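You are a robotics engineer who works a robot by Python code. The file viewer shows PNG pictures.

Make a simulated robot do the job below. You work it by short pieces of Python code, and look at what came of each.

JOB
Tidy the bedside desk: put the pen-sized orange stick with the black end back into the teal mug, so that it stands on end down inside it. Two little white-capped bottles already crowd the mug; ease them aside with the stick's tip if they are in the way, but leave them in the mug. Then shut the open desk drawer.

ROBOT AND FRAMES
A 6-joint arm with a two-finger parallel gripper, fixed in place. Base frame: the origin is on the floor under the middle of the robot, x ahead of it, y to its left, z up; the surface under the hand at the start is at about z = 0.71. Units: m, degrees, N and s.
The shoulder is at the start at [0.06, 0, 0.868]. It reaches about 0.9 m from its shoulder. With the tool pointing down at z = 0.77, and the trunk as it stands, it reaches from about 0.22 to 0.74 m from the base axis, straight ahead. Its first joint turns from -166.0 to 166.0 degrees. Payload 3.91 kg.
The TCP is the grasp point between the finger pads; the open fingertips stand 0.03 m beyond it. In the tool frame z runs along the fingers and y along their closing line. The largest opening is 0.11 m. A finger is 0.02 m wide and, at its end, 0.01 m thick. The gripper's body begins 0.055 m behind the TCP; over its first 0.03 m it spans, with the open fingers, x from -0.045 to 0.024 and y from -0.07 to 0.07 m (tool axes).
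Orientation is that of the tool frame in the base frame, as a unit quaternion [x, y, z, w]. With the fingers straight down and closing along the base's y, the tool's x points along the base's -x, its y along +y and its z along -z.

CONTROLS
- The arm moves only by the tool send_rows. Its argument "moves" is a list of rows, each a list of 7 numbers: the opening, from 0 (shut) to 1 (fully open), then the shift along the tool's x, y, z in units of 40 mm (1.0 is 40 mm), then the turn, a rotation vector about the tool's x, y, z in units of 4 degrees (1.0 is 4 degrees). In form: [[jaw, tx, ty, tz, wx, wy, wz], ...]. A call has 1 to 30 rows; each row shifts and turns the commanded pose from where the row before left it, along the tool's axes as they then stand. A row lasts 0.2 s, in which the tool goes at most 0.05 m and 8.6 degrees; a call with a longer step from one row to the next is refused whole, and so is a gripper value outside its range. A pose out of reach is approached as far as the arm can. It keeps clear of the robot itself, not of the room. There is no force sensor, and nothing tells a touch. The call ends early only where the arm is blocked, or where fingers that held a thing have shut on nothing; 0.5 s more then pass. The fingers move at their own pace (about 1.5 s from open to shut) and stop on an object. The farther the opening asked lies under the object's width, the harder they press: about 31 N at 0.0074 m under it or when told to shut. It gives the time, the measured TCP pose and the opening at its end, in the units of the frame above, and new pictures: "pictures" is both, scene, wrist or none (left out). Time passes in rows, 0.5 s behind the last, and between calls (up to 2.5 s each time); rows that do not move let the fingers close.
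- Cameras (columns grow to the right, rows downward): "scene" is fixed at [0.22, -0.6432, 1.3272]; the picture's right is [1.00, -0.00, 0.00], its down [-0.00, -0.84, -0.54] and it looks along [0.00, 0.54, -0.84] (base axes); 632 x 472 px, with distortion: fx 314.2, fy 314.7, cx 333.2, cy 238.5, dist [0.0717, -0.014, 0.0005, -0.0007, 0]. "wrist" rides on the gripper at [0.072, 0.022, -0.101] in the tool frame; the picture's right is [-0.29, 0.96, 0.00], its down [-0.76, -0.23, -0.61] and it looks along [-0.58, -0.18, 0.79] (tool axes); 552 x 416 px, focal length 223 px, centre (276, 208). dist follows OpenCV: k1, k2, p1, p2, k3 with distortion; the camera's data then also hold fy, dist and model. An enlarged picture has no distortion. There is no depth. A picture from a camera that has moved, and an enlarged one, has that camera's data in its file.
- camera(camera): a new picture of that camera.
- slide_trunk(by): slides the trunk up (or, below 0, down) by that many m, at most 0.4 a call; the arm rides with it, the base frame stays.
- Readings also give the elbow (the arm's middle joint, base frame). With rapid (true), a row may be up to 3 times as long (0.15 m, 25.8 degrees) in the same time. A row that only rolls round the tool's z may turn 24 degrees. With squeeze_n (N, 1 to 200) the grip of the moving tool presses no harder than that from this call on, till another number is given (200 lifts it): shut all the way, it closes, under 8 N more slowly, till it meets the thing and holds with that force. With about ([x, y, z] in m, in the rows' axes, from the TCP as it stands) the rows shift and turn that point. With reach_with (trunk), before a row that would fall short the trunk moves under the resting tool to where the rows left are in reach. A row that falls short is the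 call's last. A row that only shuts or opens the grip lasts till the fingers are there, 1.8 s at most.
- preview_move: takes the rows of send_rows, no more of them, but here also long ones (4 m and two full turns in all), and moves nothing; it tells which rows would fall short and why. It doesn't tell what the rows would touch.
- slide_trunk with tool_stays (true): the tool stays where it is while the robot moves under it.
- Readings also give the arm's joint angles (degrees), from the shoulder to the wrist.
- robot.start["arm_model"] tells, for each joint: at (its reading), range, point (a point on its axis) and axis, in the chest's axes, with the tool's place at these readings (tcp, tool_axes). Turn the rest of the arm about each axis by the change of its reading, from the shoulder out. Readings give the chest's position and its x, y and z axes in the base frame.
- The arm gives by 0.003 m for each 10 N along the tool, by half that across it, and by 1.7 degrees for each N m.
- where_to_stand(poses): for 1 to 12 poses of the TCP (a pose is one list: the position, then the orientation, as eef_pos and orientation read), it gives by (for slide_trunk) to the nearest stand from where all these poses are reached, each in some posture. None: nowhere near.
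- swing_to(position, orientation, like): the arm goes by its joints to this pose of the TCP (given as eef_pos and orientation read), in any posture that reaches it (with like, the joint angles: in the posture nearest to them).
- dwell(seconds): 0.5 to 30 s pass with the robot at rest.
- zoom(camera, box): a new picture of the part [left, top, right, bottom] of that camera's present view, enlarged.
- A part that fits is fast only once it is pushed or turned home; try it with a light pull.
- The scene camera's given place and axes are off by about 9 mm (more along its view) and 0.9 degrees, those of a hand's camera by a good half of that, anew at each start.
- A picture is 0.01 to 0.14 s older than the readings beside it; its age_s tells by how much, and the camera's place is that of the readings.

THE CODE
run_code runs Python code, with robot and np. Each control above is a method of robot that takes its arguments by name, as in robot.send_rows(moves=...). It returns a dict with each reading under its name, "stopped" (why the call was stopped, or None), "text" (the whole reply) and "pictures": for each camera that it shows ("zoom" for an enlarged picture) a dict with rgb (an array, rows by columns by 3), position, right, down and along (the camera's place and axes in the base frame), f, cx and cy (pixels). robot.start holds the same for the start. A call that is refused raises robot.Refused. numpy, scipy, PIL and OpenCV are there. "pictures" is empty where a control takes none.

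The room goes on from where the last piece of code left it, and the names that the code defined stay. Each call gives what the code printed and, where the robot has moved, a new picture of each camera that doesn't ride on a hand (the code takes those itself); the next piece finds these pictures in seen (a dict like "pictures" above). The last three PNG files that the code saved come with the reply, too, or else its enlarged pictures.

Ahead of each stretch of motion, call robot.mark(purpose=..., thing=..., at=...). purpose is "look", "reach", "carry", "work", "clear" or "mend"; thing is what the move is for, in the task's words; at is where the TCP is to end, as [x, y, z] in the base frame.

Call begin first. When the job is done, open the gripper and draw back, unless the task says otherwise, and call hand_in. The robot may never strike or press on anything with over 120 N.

Request:
begin()

```text
The code runs in /workdir/runs/start0.
clock: 0.0
eef_pos: [0.3459, -0.2831, 0.9984]
orientation: [0.0, 1.0, 0.0, 0.0]
opening: 0.1101
joint angles: [44.5, 15.1, 0.0, 73.7, 0.0, 91.2, -44.5]
elbow: [0.1058, -0.0457, 1.2298]
trunk travel left (down, up): [-0.308, 0.282]
chest position: [-0.0003, -0.0005, 0.8672]
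chest axes: [[1.0, -0.0004, -0.0002], [0.0004, 1.0, 0.0001], [0.0002, -0.0001, 1.0]]
at 0 s; pictures: scene
```

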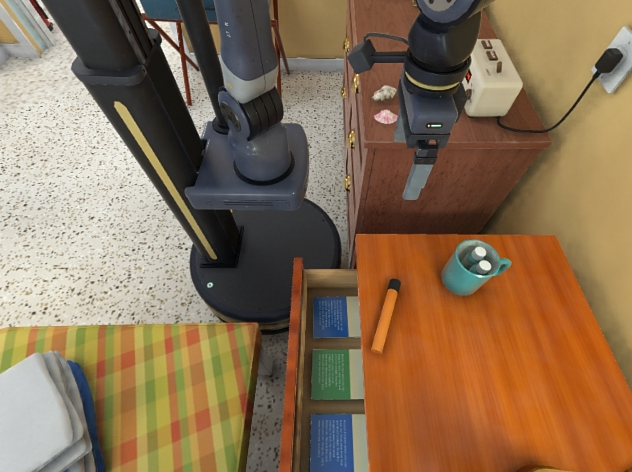

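```python
import json
print({k:v for k,v in robot.start.items() if k not in('pictures',)})
from PIL import Image
r=robot.camera(camera='wrist')
w0=r['pictures']['wrist']
print({k:v for k,v in w0.items() if k!='rgb'})
Image.fromarray(w0['rgb']).resize((1104,832),Image.LANCZOS).save('w0.png')
s0=robot.start['pictures']['scene']
print({k:v for k,v in s0.items() if k!='rgb'})
z=robot.zoom(camera='scene',box=[420,220,530,310])['pictures']['zoom']; zm0=z
print({k:v for k,v in z.items() if k!='rgb'}, z['rgb'].shape)
Image.fromarray(z['rgb']).save('z1.png')
z=robot.zoom(camera='scene',box=[260,230,460,380])['pictures']['zoom']; zs0=z
print({k:v for k,v in z.items() if k!='rgb'}, z['rgb'].shape)
Image.fromarray(z['rgb']).save('z2.png')
```

```text
{'stopped': None, 'text': 'clock: 0.0\neef_pos: [0.3459, -0.2831, 0.9984]\norientation: [0.0, 1.0, 0.0, 0.0]\nopening: 0.1101\njoint angles: [44.5, 15.1, 0.0, 73.7, 0.0, 91.2, -44.5]\nelbow: [0.1058, -0.0457, 1.2298]\ntrunk travel left (down, up): [-0.308, 0.282]\nchest position: [-0.0003, -0.0005, 0.8672]\nchest axes: [[1.0, -0.0004, -0.0002], [0.0004, 1.0, 0.0001], [0.0002, -0.0001, 1.0]]', 'clock': 0.0, 'eef_pos': [0.3459, -0.2831, 0.9984], 'orientation': [0.0, 1.0, 0.0, 0.0], 'opening': 0.1101, 'joint angles': [44.5, 15.1, 0.0, 73.7, 0.0, 91.2, -44.5], 'elbow': [0.1058, -0.0457, 1.2298], 'trunk travel left (down, up)': [-0.308, 0.282], 'chest position': [-0.0003, -0.0005, 0.8672], 'chest axes': [[1.0, -0.0004, -0.0002], [0.0004, 1.0, 0.0001], [0.0002, -0.0001, 1.0]], 'arm_model': {'at': [44.54, 15.07, 0.0, 73.7, 0.0, 91.22, -44.51], 'range': [[-164.0, 164.0], [-84.0, 118.0], [0.0, 0.0], [2.0, 152.0], [-164.0, 164.0], [-115.0, 115.0], [-172.0, 172.0]], 'point': [[0.0598, 0.0001, -0.1655], [0.0598, 0.0001, 0.0002], [0.08, -0.0198, 0.1056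], [0.1065, -0.046, 0.3595], [0.1836, -0.1218, 0.3318], [0.3464, -0.282, 0.3368], [0.3464, -0.282, 0.2668]], 'axis': [[0.0002, -0.0001, -1.0], [0.7014, 0.7128, 0.0001], [0.0, 0.0, 0.0], [0.7014, 0.7128, 0.0001], [0.7126, -0.7012, 0.0217], [0.7014, 0.7128, 0.0], [0.0002, -0.0002, -1.0]], 'slides': [False, False, False, False, False, False, False], 'tcp': [0.3465, -0.2821, 0.1318], 'tool_axes': [[-1.0, 0.0005, -0.0002], [0.0005, 1.0, -0.0002], [0.0002, -0.0002, -1.0]]}}
{'position': array([ 0.2749, -0.2608,  1.1008]), 'right': array([2.908e-01, 9.567e-01, 6.000e-04]), 'down': array([ 0.7603, -0.2315,  0.6069]), 'along': array([ 0.5808, -0.1761, -0.7948]), 'f': 223.4, 'cx': 276.0, 'cy': 208.0, 'age_s': 0.04}
{'position': array([ 0.22  , -0.6432,  1.3272]), 'right': array([ 1.e+00, -8.e-04,  0.e+00]), 'down': array([-6.000e-04, -8.429e-01, -5.380e-01]), 'along': array([ 4.000e-04,  5.380e-01, -8.429e-01]), 'f': 314.2, 'cx': 333.2, 'cy': 238.5, 'fy': 314.7, 'dist': array([ 0.0717, -0.014 ,  0.0005, -0.0007,  0.    ]), 'model': 'radial', 'age_s': 0.064}
{'position': array([ 0.22  , -0.6432,  1.3272]), 'right': array([ 1.e+00, -8.e-04,  0.e+00]), 'down': array([-6.000e-04, -8.429e-01, -5.380e-01]), 'along': array([ 4.000e-04,  5.380e-01, -8.429e-01]), 'f': 1665.9, 'cx': -421.9, 'cy': 97.3, 'age_s': 0.064} (472, 632, 3)
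{'position': array([ 0.22  , -0.6432,  1.3272]), 'right': array([ 1.e+00, -8.e-04,  0.e+00]), 'down': array([-6.000e-04, -8.429e-01, -5.380e-01]), 'along': array([ 4.000e-04,  5.380e-01, -8.429e-01]), 'f': 1000.8, 'cx': 232.0, 'cy': 27.7, 'age_s': 0.064} (472, 632, 3)
at 0 s; pictures: w0.png, z1.png, z2.png
```

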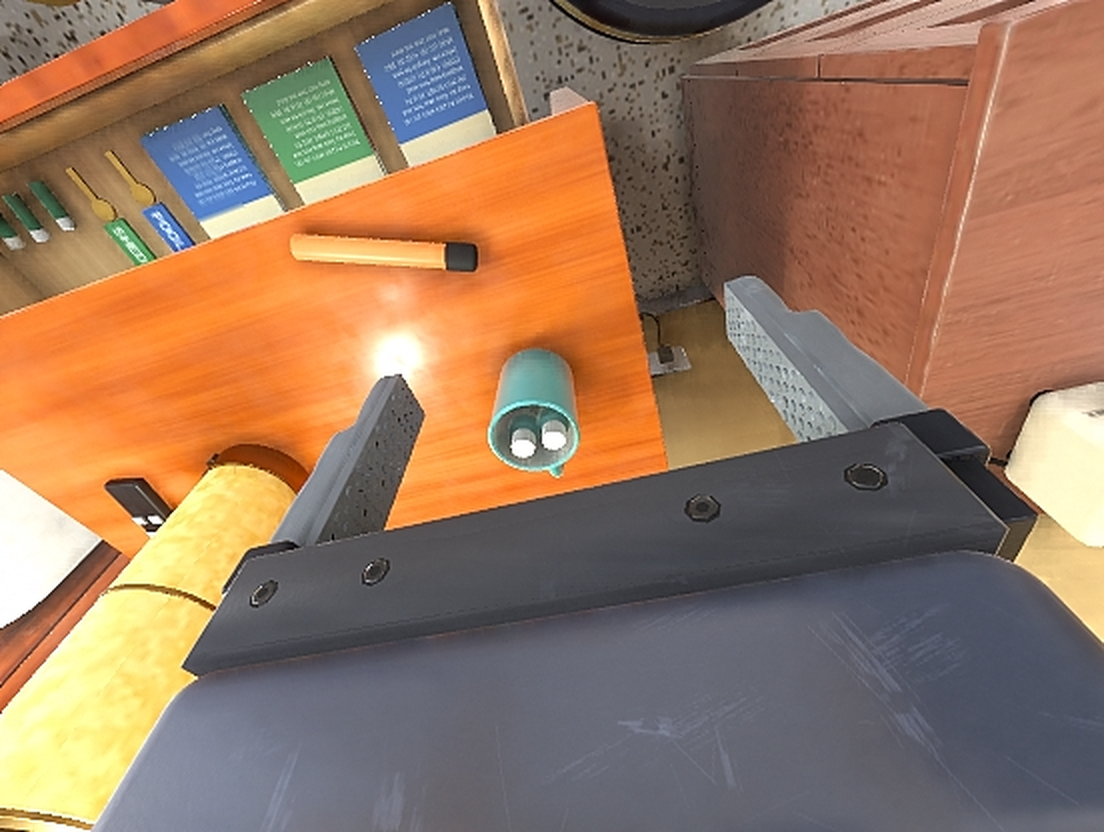

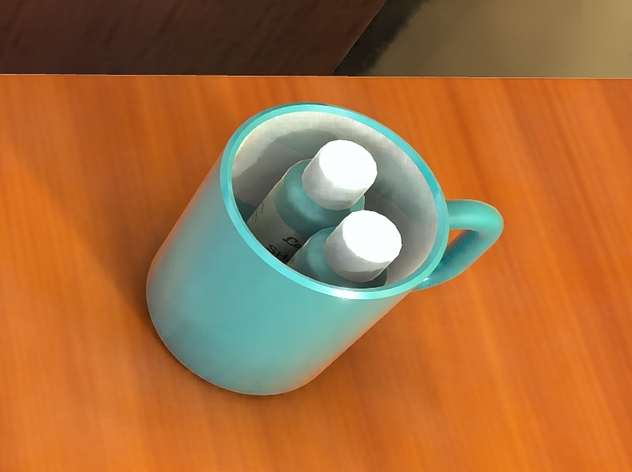

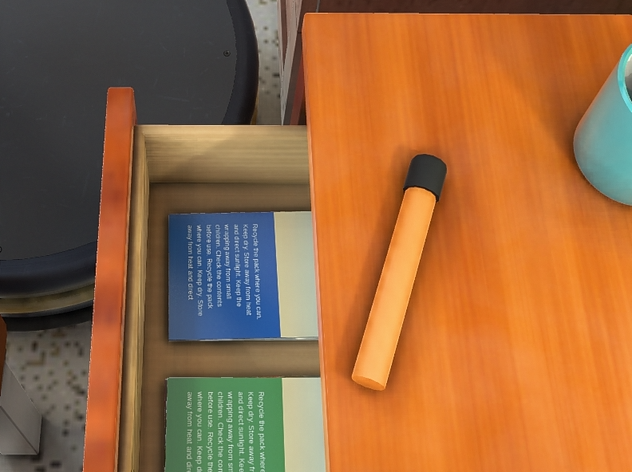

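```python
def Z(cam,box,name):
    z=robot.zoom(camera=cam,box=box)['pictures']['zoom']
    Image.fromarray(z['rgb']).save(name)
    print(name,{k:v for k,v in z.items() if k in('f','cx','cy')}, z['rgb'].shape)
    return z
wm0=Z('wrist',[220,168,320,243],'z1.png')
ws0=Z('wrist',[130,80,260,177],'z2.png')
sd0=Z('scene',[200,230,520,470],'z3.png')
```

```text
z1.png {'f': 1233.2, 'cx': 309.1, 'cy': 221.8} (416, 552, 3)
z2.png {'f': 948.6, 'cx': 619.9, 'cy': 545.6} (416, 552, 3)
z3.png {'f': 631.7, 'cx': 264.2, 'cy': 19.9} (472, 632, 3)
at 0 s; pictures: z1.png, z2.png, z3.png
```

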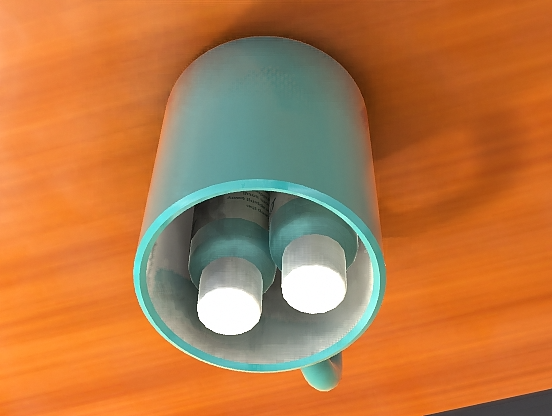

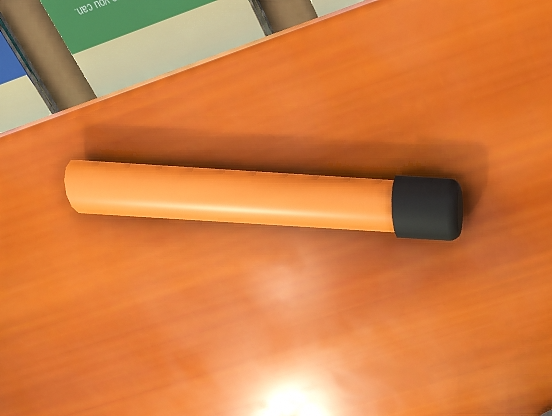

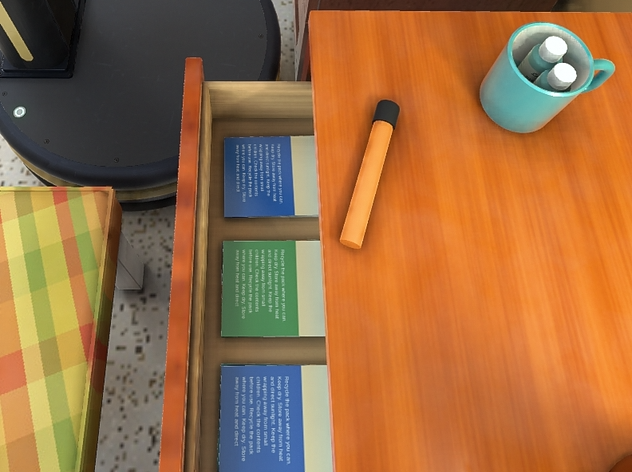

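```python
import cv2
from scipy.spatial.transform import Rotation as Rot
from scipy.optimize import least_squares
np.set_printoptions(precision=4,suppress=True)
def ray(p,u,v):
    x=(u-p['cx'])/p['f']; y=(v-p['cy'])/p.get('fy',p['f'])
    if 'dist' in p:
        K=np.array([[p['f'],0,p['cx']],[0,p['fy'],p['cy']],[0,0,1]])
        x,y=cv2.undistortPoints(np.array([[[u,v]]],float),K,np.array(p['dist']))[0,0]
    d=x*np.array(p['right'])+y*np.array(p['down'])+np.array(p['along'])
    return np.array(p['position']),d/np.linalg.norm(d)
def atz(p,u,v,z):
    o,d=ray(p,u,v); return o+d*(z-o[2])/d[2]
def proj(p,X):
    q=np.array(X)-p['position']
    x,y,z=q@p['right'],q@p['down'],q@p['along']
    x=x/z;y=y/z
    if 'dist' in p:
        k1,k2,p1,p2,k3=p['dist']; r=x*x+y*y; s=1+k1*r+k2*r*r+k3*r**3
        x,y=x*s+2*p1*x*y+p2*(r+2*x*x), y*s+p1*(r+2*y*y)+2*p2*x*y
    return np.stack([p['cx']+p['f']*x,p['cy']+p.get('fy',p['f'])*y],-1)
def tri(*obs):
    A=np.zeros((3,3));b=np.zeros(3);R=[]
    for p,u,v in obs:
        o,d=ray(p,u,v);M=np.eye(3)-np.outer(d,d);A+=M;b+=M@o;R.append((o,M))
    X=np.linalg.solve(A,b)
    return X,[round(float(np.linalg.norm(M@(X-o))),4) for o,M in R]
print('corner',tri((zs0,304,13),(w0,298.3,50.8)))
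print('capA(+y)',tri((zm0,347,167),(wm0,314,288)))
print('capB',tri((zm0,370,238),(wm0,229,310)))
print('black end',tri((zs0,430,162),(ws0,461,209)))
print('orange end',tri((zs0,369,381),(ws0,73,187)))
print('rim c',tri((zm0,334,201),(wm0,260,276)))
for z in (0.70,0.71,0.72):
    print(z,'corner',atz(zs0,304,13,z),atz(w0,298.3,50.8,z))
    print(' blk',atz(zs0,430,162,z+.01),atz(ws0,461,209,z+.01))
    print(' or',atz(zs0,369,381,z+.01),atz(ws0,73,187,z+.01))
    print(' edge',atz(s0,369,471,z),atz(w0,0,157,z), atz(s0,556,236,z),atz(w0,333,234,z))
```

```text
corner (array([ 0.2865, -0.2337,  0.7058]), [0.0126, 0.0126])
capA(+y) (array([ 0.5085, -0.334 ,  0.8028]), [0.0079, 0.0079])
capB (array([ 0.5102, -0.3628,  0.8017]), [0.0081, 0.0081])
black end (array([ 0.3635, -0.3576,  0.7159]), [0.0109, 0.0109])
orange end (array([ 0.3117, -0.5006,  0.7154]), [0.0104, 0.0104])
rim c (array([ 0.4999, -0.3486,  0.8025]), [0.0074, 0.0074])
0.7 corner [ 0.2743 -0.2298  0.7   ] [ 0.2994 -0.2338  0.7   ]
 blk [ 0.3537 -0.3567  0.71  ] [ 0.3764 -0.3591  0.71  ]
 or [ 0.3019 -0.4996  0.71  ] [ 0.3229 -0.505   0.71  ]
 edge [ 0.2765 -0.6759  0.7   ] [ 0.2955 -0.8208  0.7   ] [ 0.7355 -0.2362  0.7   ] [ 0.6865 -0.2381  0.7   ]
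0.71 corner [ 0.2735 -0.2364  0.71  ] [ 0.2988 -0.2345  0.71  ]
 blk [ 0.3515 -0.3614  0.72  ] [ 0.3738 -0.3566  0.72  ]
 or [ 0.3006 -0.5019  0.72  ] [ 0.3216 -0.4987  0.72  ]
 edge [ 0.2756 -0.6754  0.71  ] [ 0.295  -0.8069  0.71  ] [ 0.7273 -0.2427  0.71  ] [ 0.6762 -0.2386  0.71  ]
0.72 corner [ 0.2726 -0.243   0.72  ] [ 0.2982 -0.2351  0.72  ]
 blk [ 0.3493 -0.366   0.73  ] [ 0.3712 -0.3541  0.73  ]
 or [ 0.2993 -0.5042  0.73  ] [ 0.3204 -0.4925  0.73  ]
 edge [ 0.2747 -0.6749  0.72  ] [ 0.2945 -0.7929  0.72  ] [ 0.719  -0.2492  0.72  ] [ 0.6659 -0.2392  0.72  ]
at 0 s; pictures: none, as the robot has not moved
```

```python
from PIL import ImageDraw
def pose(r): return np.array(r['eef_pos']),Rot.from_quat(r['orientation']).as_matrix()
P0,R0=pose(robot.start)
def draw(p,pts,name,sc=2,lines=()):
    im=Image.fromarray(p['rgb']).resize((p['rgb'].shape[1]*sc,p['rgb'].shape[0]*sc),Image.LANCZOS);d=ImageDraw.Draw(im)
    for X in pts:
        u,v=(proj(p,X)+0.5)*sc-0.5; d.ellipse([u-2,v-2,u+2,v+2],fill=(255,0,255))
    for L in lines:
        uv=(proj(p,np.array(L))+0.5)*sc-0.5; d.line([tuple(a) for a in uv],fill=(255,0,255),width=1)
    im.save(name)
tips=[P0+R0@np.array([x,y,0.03]) for x in(-.01,.01) for y in(-.065,-.055,.055,.065)]
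sg0=Z('scene',[365,120,485,210],'z1.png'); draw(sg0,tips,'z1.png')
wf0=Z('wrist',[150,175,250,250],'z2.png'); draw(wf0,tips,'z2.png')
wf1=Z('wrist',[340,125,440,200],'z3.png'); draw(wf1,tips,'z3.png')
```

```text
z1.png {'f': 1665.9, 'cx': -164.2, 'cy': 621.0} (472, 632, 3)
z2.png {'f': 1233.2, 'cx': 695.5, 'cy': 183.2} (416, 552, 3)
z3.png {'f': 1233.2, 'cx': -353.3, 'cy': 459.2} (416, 552, 3)
at 0 s; pictures: z1.png, z2.png, z3.png
```

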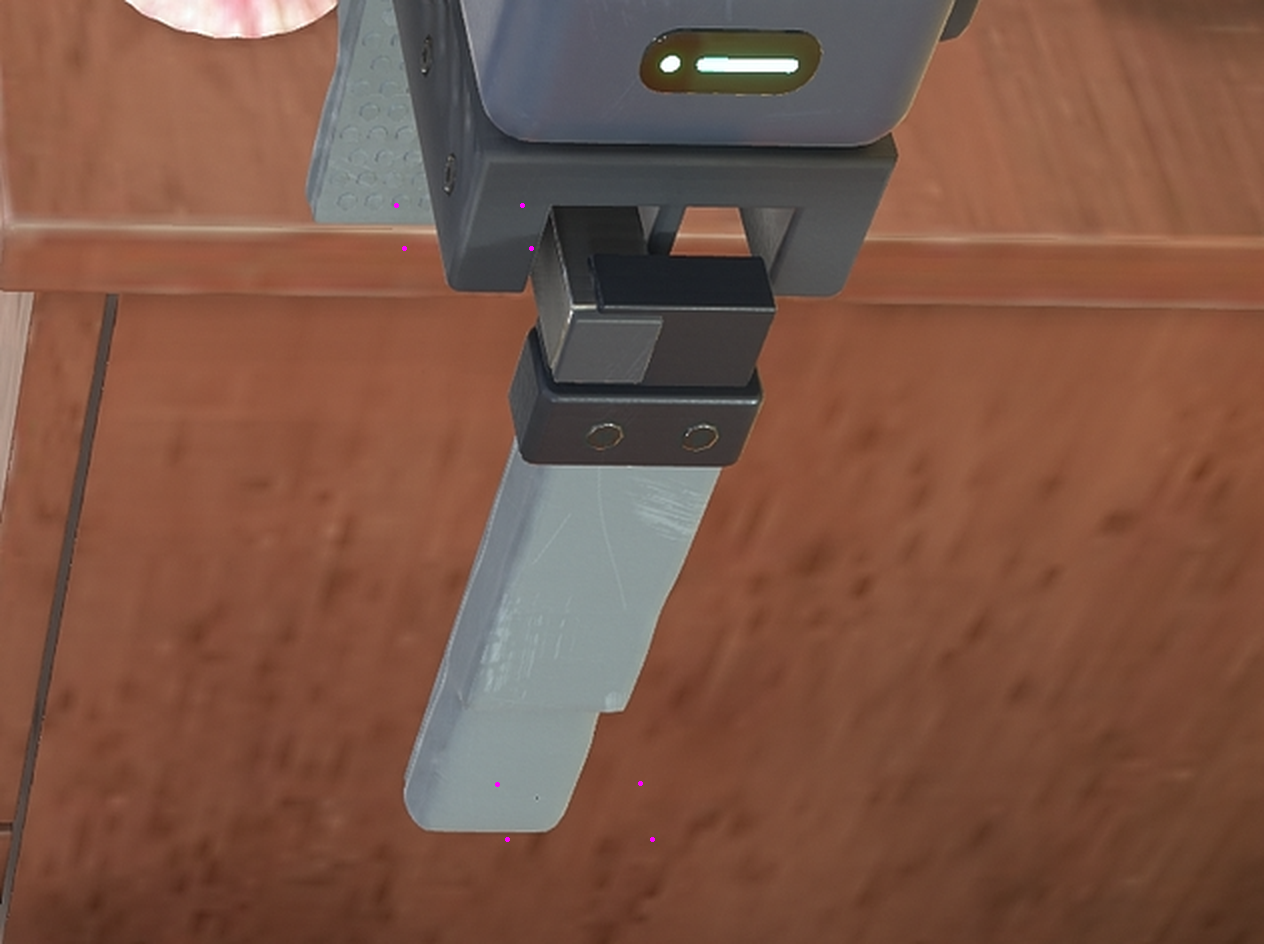

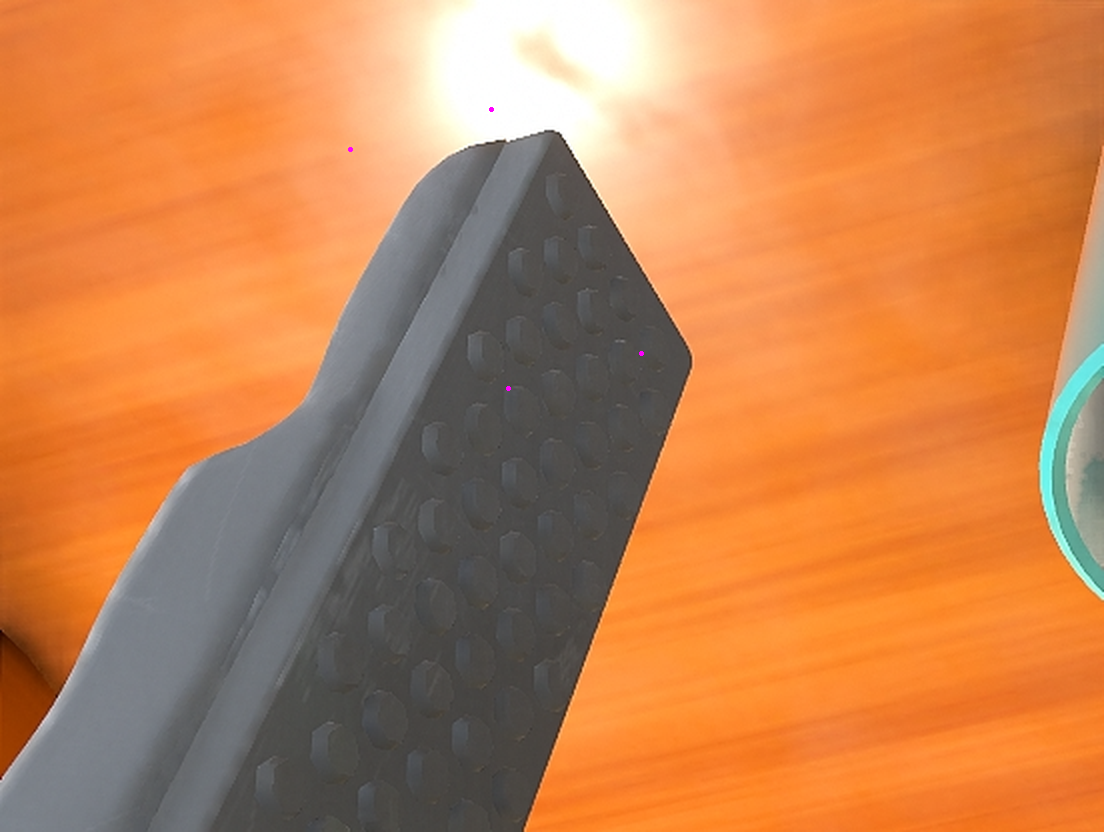

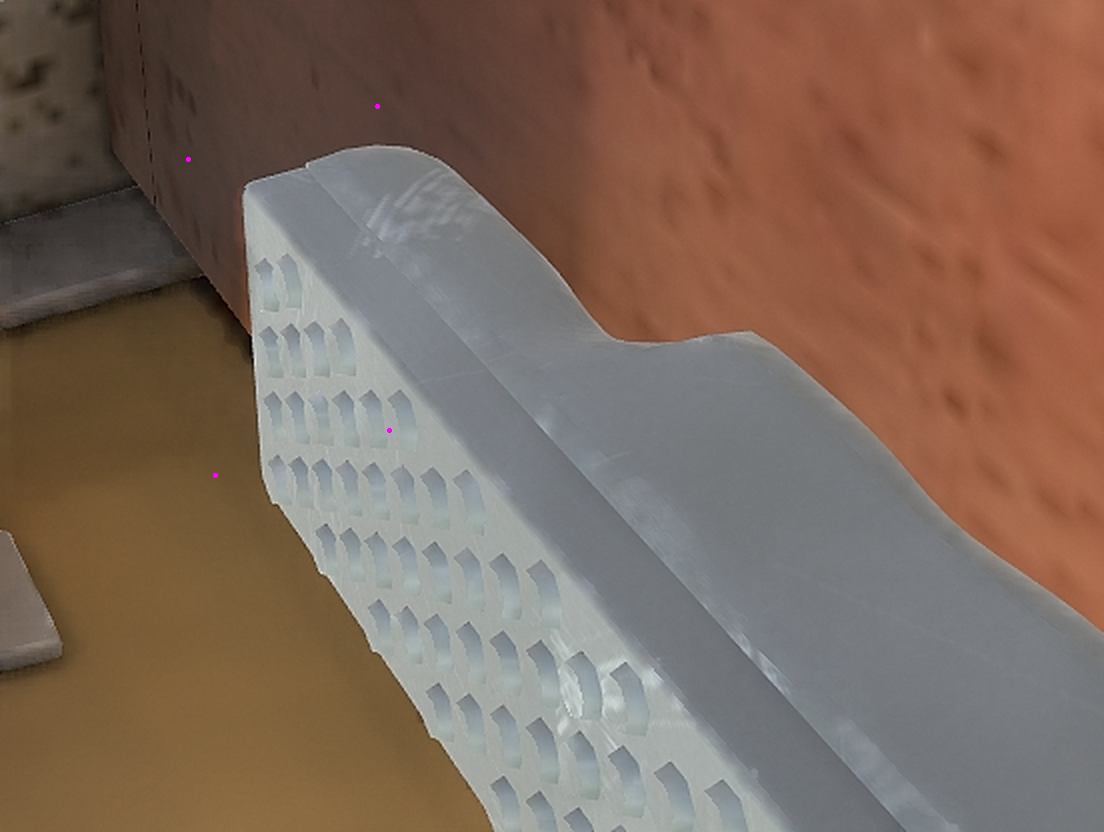

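```python
wa=Z('wrist',[165,0,305,105],'z1.png'); draw(wa,[],'z1.png')
wb=Z('wrist',[60,20,200,125],'z2.png'); draw(wb,[],'z2.png')
sa=Z('scene',[230,280,430,430],'z3.png'); draw(sa,[],'z3.png')
```

```text
z1.png {'f': 880.9, 'cx': 437.7, 'cy': 820.1} (416, 552, 3)
z2.png {'f': 880.9, 'cx': 851.7, 'cy': 742.3} (416, 552, 3)
z3.png {'f': 1001.2, 'cx': 325.6, 'cy': -126.7} (472, 632, 3)
at 0 s; pictures: z1.png, z2.png, z3.png
```

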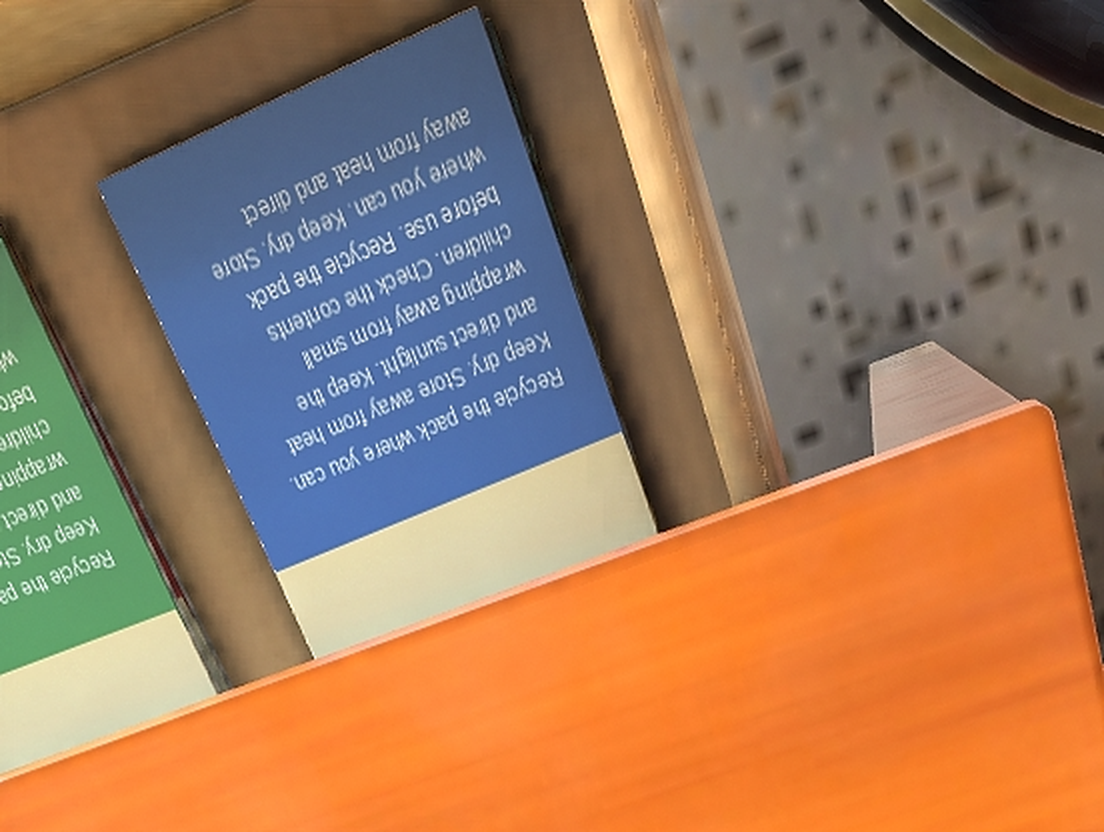

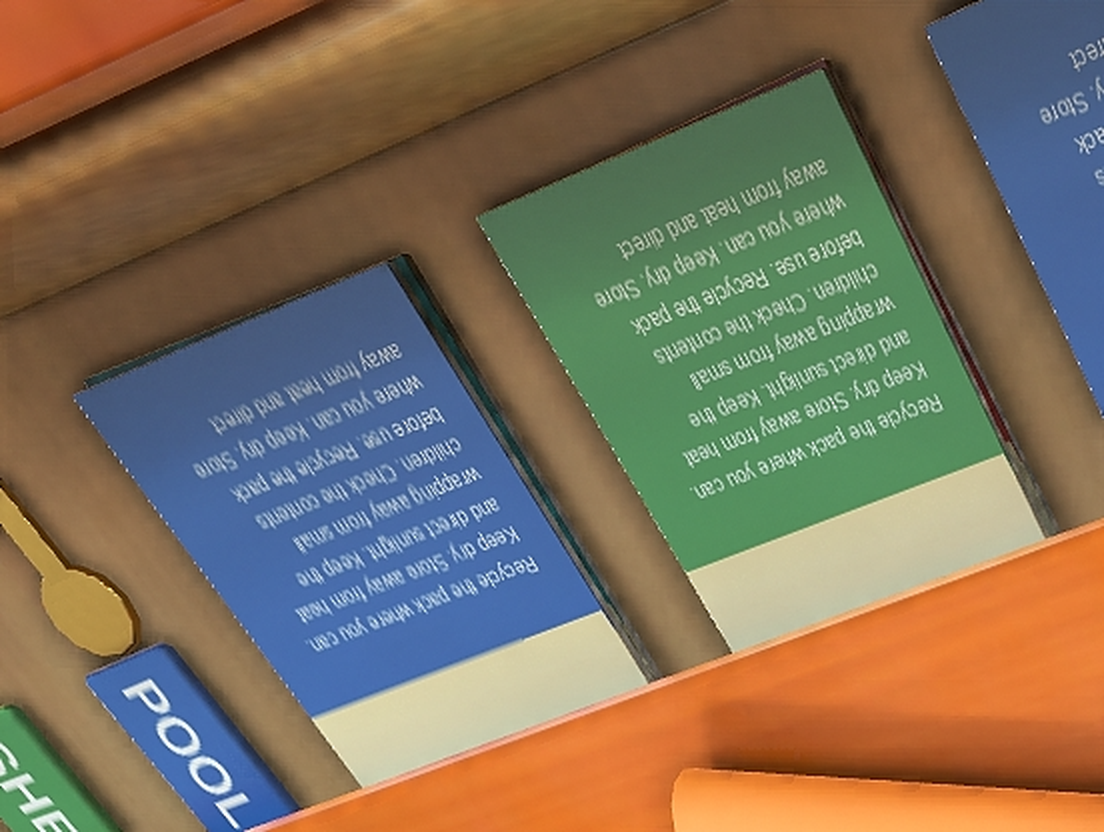

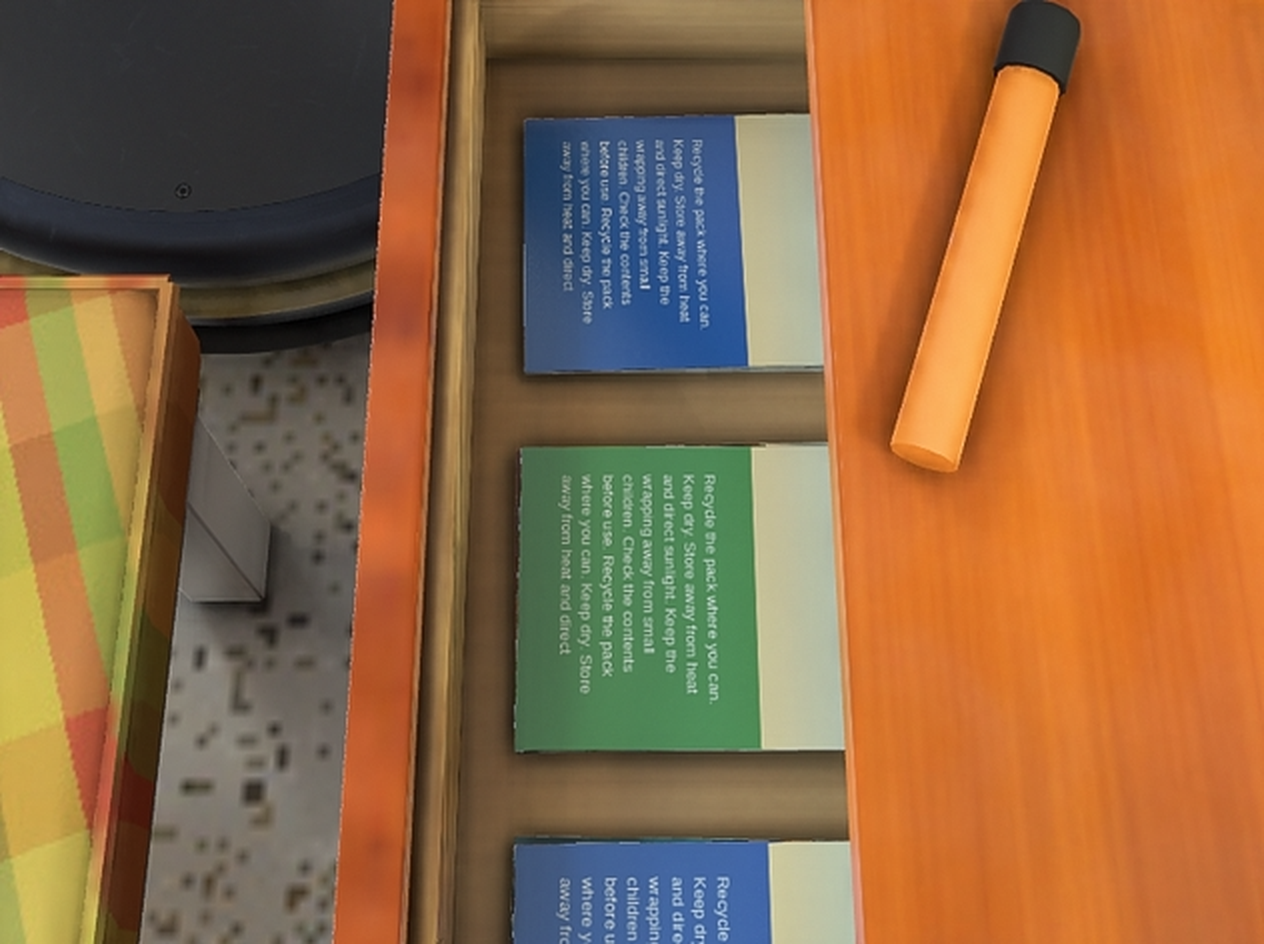

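```python
wc=Z('wrist',[412,0,552,105],'z1.png'); draw(wc,[],'z1.png')
sb=Z('scene',[280,130,470,272],'z2.png'); draw(sb,[],'z2.png')
sc_=Z('scene',[280,220,380,295],'z3.png'); draw(sc_,[],'z3.png')
```

```text
z1.png {'f': 880.9, 'cx': -536.2, 'cy': 820.1} (416, 552, 3)
z2.png {'f': 1054.2, 'cx': 178.2, 'cy': 360.3} (472, 632, 3)
z3.png {'f': 1986.7, 'cx': 335.8, 'cy': 116.6} (472, 632, 3)
at 0 s; pictures: z1.png, z2.png, z3.png
```

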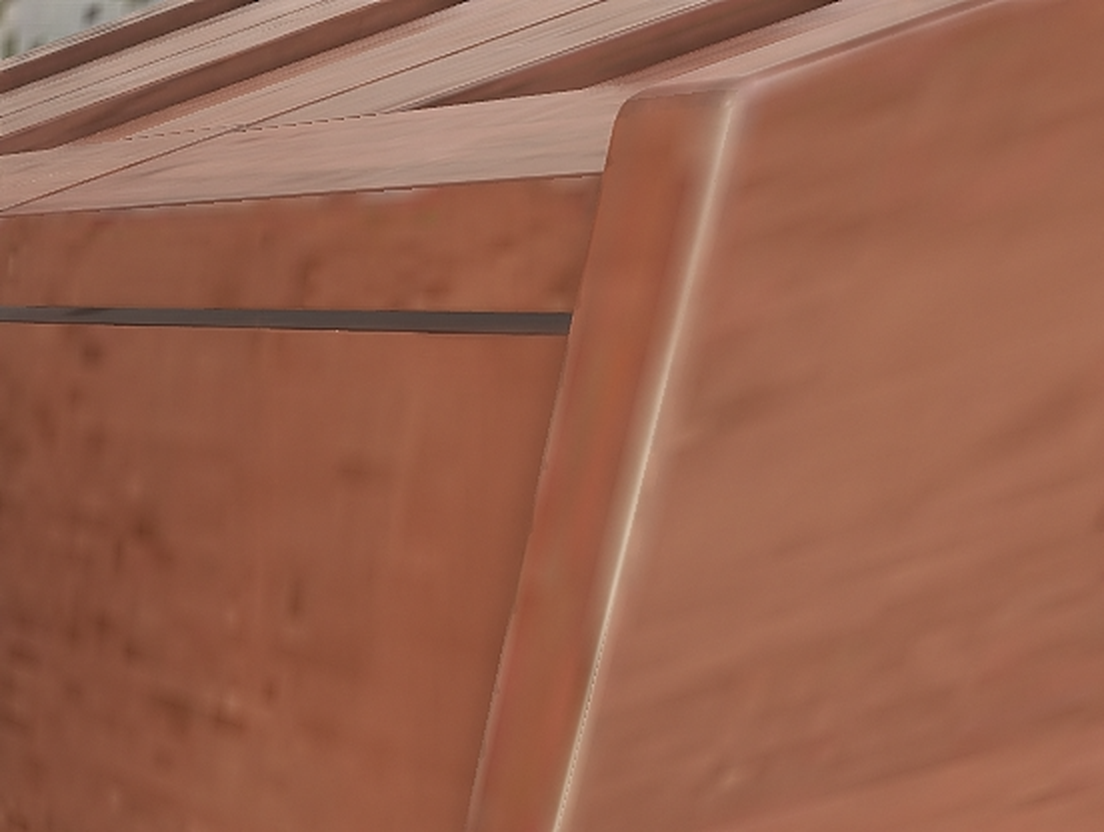

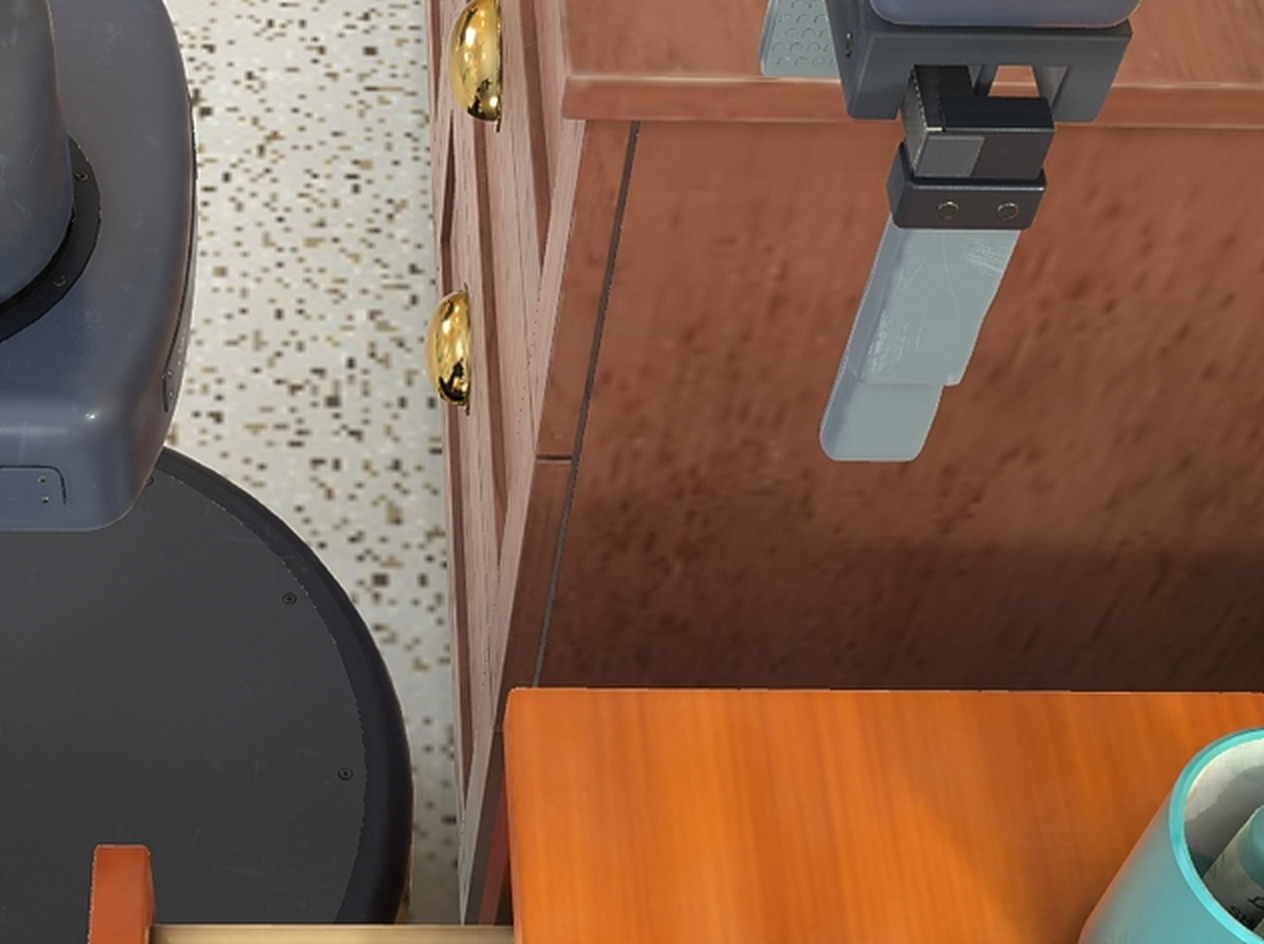

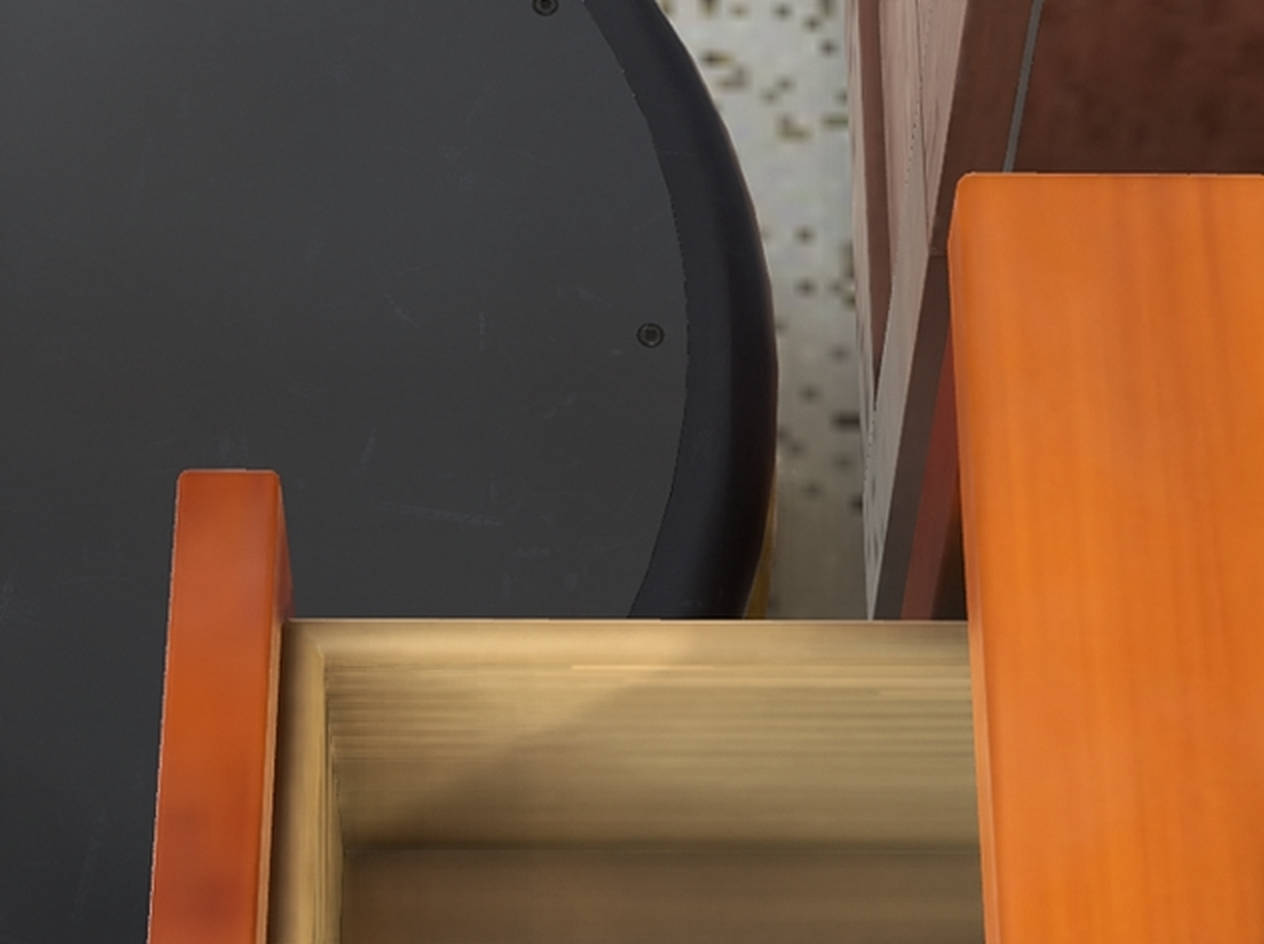

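```python
def iswrist(p): return abs(p['position'][2]-1.3272)>1e-3 or abs(p['position'][1]+0.6432)>1e-3
def corr(p,c):
    c=c[6:12] if iswrist(p) else c[0:6]
    M=np.stack([p['right'],p['down'],p['along']],1)
    M2=M@Rot.from_rotvec(c[3:]).as_matrix()
    q=dict(p); q['position']=np.array(p['position'])+M@c[:3]; q['right'],q['down'],q['along']=M2.T
    return q
def h(p,u,v): return (p,(u+.5)/2-.5,(v+.5)/2-.5)
F={
'b1a':[h(sa,524,119),h(wa,478,7)],'b1b':[h(sa,525,369),h(wa,99,183)],
'b1c':[h(sa,734,116),h(wa,621,432)],'b1d':[h(sa,749,366),h(wa,276,571)],
'b2a':[h(sa,521,448),h(wb,824,68)],'b2b':[h(sa,515,750),h(wb,477,218)],
'b2c':[h(sa,751,447),h(wb,1003,454)],'b2d':[h(sa,762,748),h(wb,688,572)],
'b3a':[h(sa,514,843),h(wb,388,264)],'b3c':[h(sa,768,843),h(wb,601,610)],
'corner':[h(sc_,961,174),h(wa,1051,402)],
'dress':[h(sb,571,78),h(wc,733,92)],
'capA':[(zm0,347,166),(wm0,314,289)],'capB':[(zm0,370,237),(wm0,229,311)],
}
def T(P,R,x): return P+R@np.array(x)
K=[(T(P0,R0,[.01,-.055,.03]),h(wf0,555,127),.0007),(T(P0,R0,[-.01,-.055,.03]),h(wf0,695,358),.0007),
   (T(P0,R0,[.01,.055,.03]),h(wf1,242,185),.0007),(T(P0,R0,[-.01,.055,.03]),h(wf1,263,482),.0007),
   (T(P0,R0,[.01,.055,.03]),h(sg0,316,223),.001),(T(P0,R0,[0,-.063,.03]),h(sg0,487,831),.0015)]
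def BA(F,K,extra=None):
    names=list(F); X0=np.concatenate([tri(*F[n])[0] for n in names])
    sig=np.array([.007,.007,.012]+[np.radians(.7)]*3+[.004,.004,.006]+[np.radians(.4)]*3)
    def res(x):
        c=x[:12]; X=dict(zip(names,x[12:].reshape(-1,3))); r=[c/sig]
        for n in names:
            for p,u,v in F[n]:
                s=0.0012*(2.5 if n in('dress','corner') else 1)
                r.append((proj(corr(p,c),X[n])-[u,v])/p['f']/s)
        for Xk,(p,u,v),s in K:
            d=np.linalg.norm(Xk-p['position'])
            r.append((proj(corr(p,c),Xk)-[u,v])/p['f']*d/s)
        r.append([(X['corner'][2]-0.71)/0.004])
        for b in ('b1','b2'):
            zz=np.array([X[b+k][2] for k in 'abcd']); r.append((zz-zz.mean())/0.0005)
        if extra: r.append(extra(c,X))
        return np.concatenate(r)
    o=least_squares(res,np.r_[np.zeros(12),X0],loss='soft_l1',f_scale=2)
    cov=np.linalg.inv(o.jac.T@o.jac); sd=np.sqrt(np.diag(cov))
    c=o.x[:12]; print('cost',o.cost,'scene',c[:3],np.degrees(c[3:6]),'wrist',c[6:9],np.degrees(c[9:]))
    X=dict(zip(names,o.x[12:].reshape(-1,3)))
    for i,n in enumerate(names): print(n,X[n],sd[12+3*i:15+3*i])
    return c,X,o
C,XX,o=BA(F,K); print(np.round(o.fun,1))
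cc=lambda p:corr(p,C)
def ctri(*obs): return tri(*[(cc(p),u,v) for p,u,v in obs])
print('black end',ctri((zs0,430,162),(ws0,459,209)))
print('orange end',ctri((zs0,369,383),(ws0,77,187)))
```

```text
cost 6.23966591893146 scene [ 0.0051 -0.0028  0.0162] [-0.308   1.4156 -0.3196] wrist [-0.0032 -0.     -0.0016] [ 0.1998 -0.0477 -0.0377]
b1a [ 0.1959 -0.3337  0.5657] [0.0027 0.0021 0.0071]
b1b [ 0.198  -0.4316  0.5658] [0.0028 0.0026 0.0071]
b1c [ 0.2786 -0.3325  0.5658] [0.0024 0.0021 0.0071]
b1d [ 0.2805 -0.4303  0.5657] [0.0025 0.0026 0.0071]
b2a [ 0.1974 -0.4594  0.5655] [0.0028 0.0028 0.0072]
b2b [ 0.1976 -0.5581  0.5656] [0.003  0.0038 0.0072]
b2c [ 0.2805 -0.4599  0.5656] [0.0026 0.0028 0.0072]
b2d [ 0.2804 -0.5577  0.5655] [0.0027 0.0038 0.0072]
b3a [ 0.1988 -0.5855  0.5662] [0.003  0.0041 0.0075]
b3c [ 0.2814 -0.5861  0.5664] [0.0028 0.0041 0.0075]
corner [ 0.2957 -0.2374  0.7101] [0.0018 0.0017 0.0036]
dress [ 0.3195 -0.0359  0.8019] [0.0024 0.0094 0.0114]
capA [ 0.5166 -0.3362  0.8022] [0.0026 0.0014 0.0031]
capB [ 0.5172 -0.365   0.8025] [0.0026 0.0015 0.0031]
[ 0.7 -0.4  1.3 -0.4  2.  -0.5 -0.8 -0.  -0.3  0.5 -0.1 -0.1  0.7  0.1
 -0.1 -0.2  0.   0.2  0.1 -0.1  0.2  0.1  0.  -0.1 -0.6 -0.3 -0.1  0.3
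  0.2 -0.3 -0.2  0.  -0.2  0.2  0.2 -0.  -0.2  0.3  0.2 -0.  -0.5 -0.3
 -0.1  0.4  0.8  0.1 -0.1 -0.4 -0.3 -0.   0.   0.2 -0.1  0.   0.   0.
 -0.  -0.   0.   0.   0.  -0.  -0.  -0.   0.1 -0.1 -0.  -0.1 -0.  -0.6
  0.3  0.5 -0.3 -0.6 -0.1  0.7 -0.1  0.2  0.1 -0.7  0.  -0.   0.1  0.
 -0.1 -0.1  0.1  0.1 -0.1]
black end (array([ 0.3704, -0.3601,  0.7213]), [0.0002, 0.0002])
orange end (array([ 0.3189, -0.499 ,  0.7227]), [0.0002, 0.0002])
at 0 s; pictures: none, as the robot has not moved
```

```python
def circ(c,r,n=90):
    t=np.linspace(0,2*np.pi,n); return np.stack([c[0]+r*np.cos(t),c[1]+r*np.sin(t),c[2]+0*t],1)
def fitcirc(obs,x0):
    def res(x): return [np.linalg.norm(atz(cc(p),u,v,x[2])[:2]-x[:2])-x[3] for p,u,v in obs]
    o=least_squares(res,x0); return o.x,np.abs(o.fun).max()
draw(cc(zm0),[],'z1.png');draw(cc(wm0),[],'z2.png');draw(cc(ws0),[],'z3.png')
```

```text
at 0 s; pictures: z1.png, z2.png, z3.png
```

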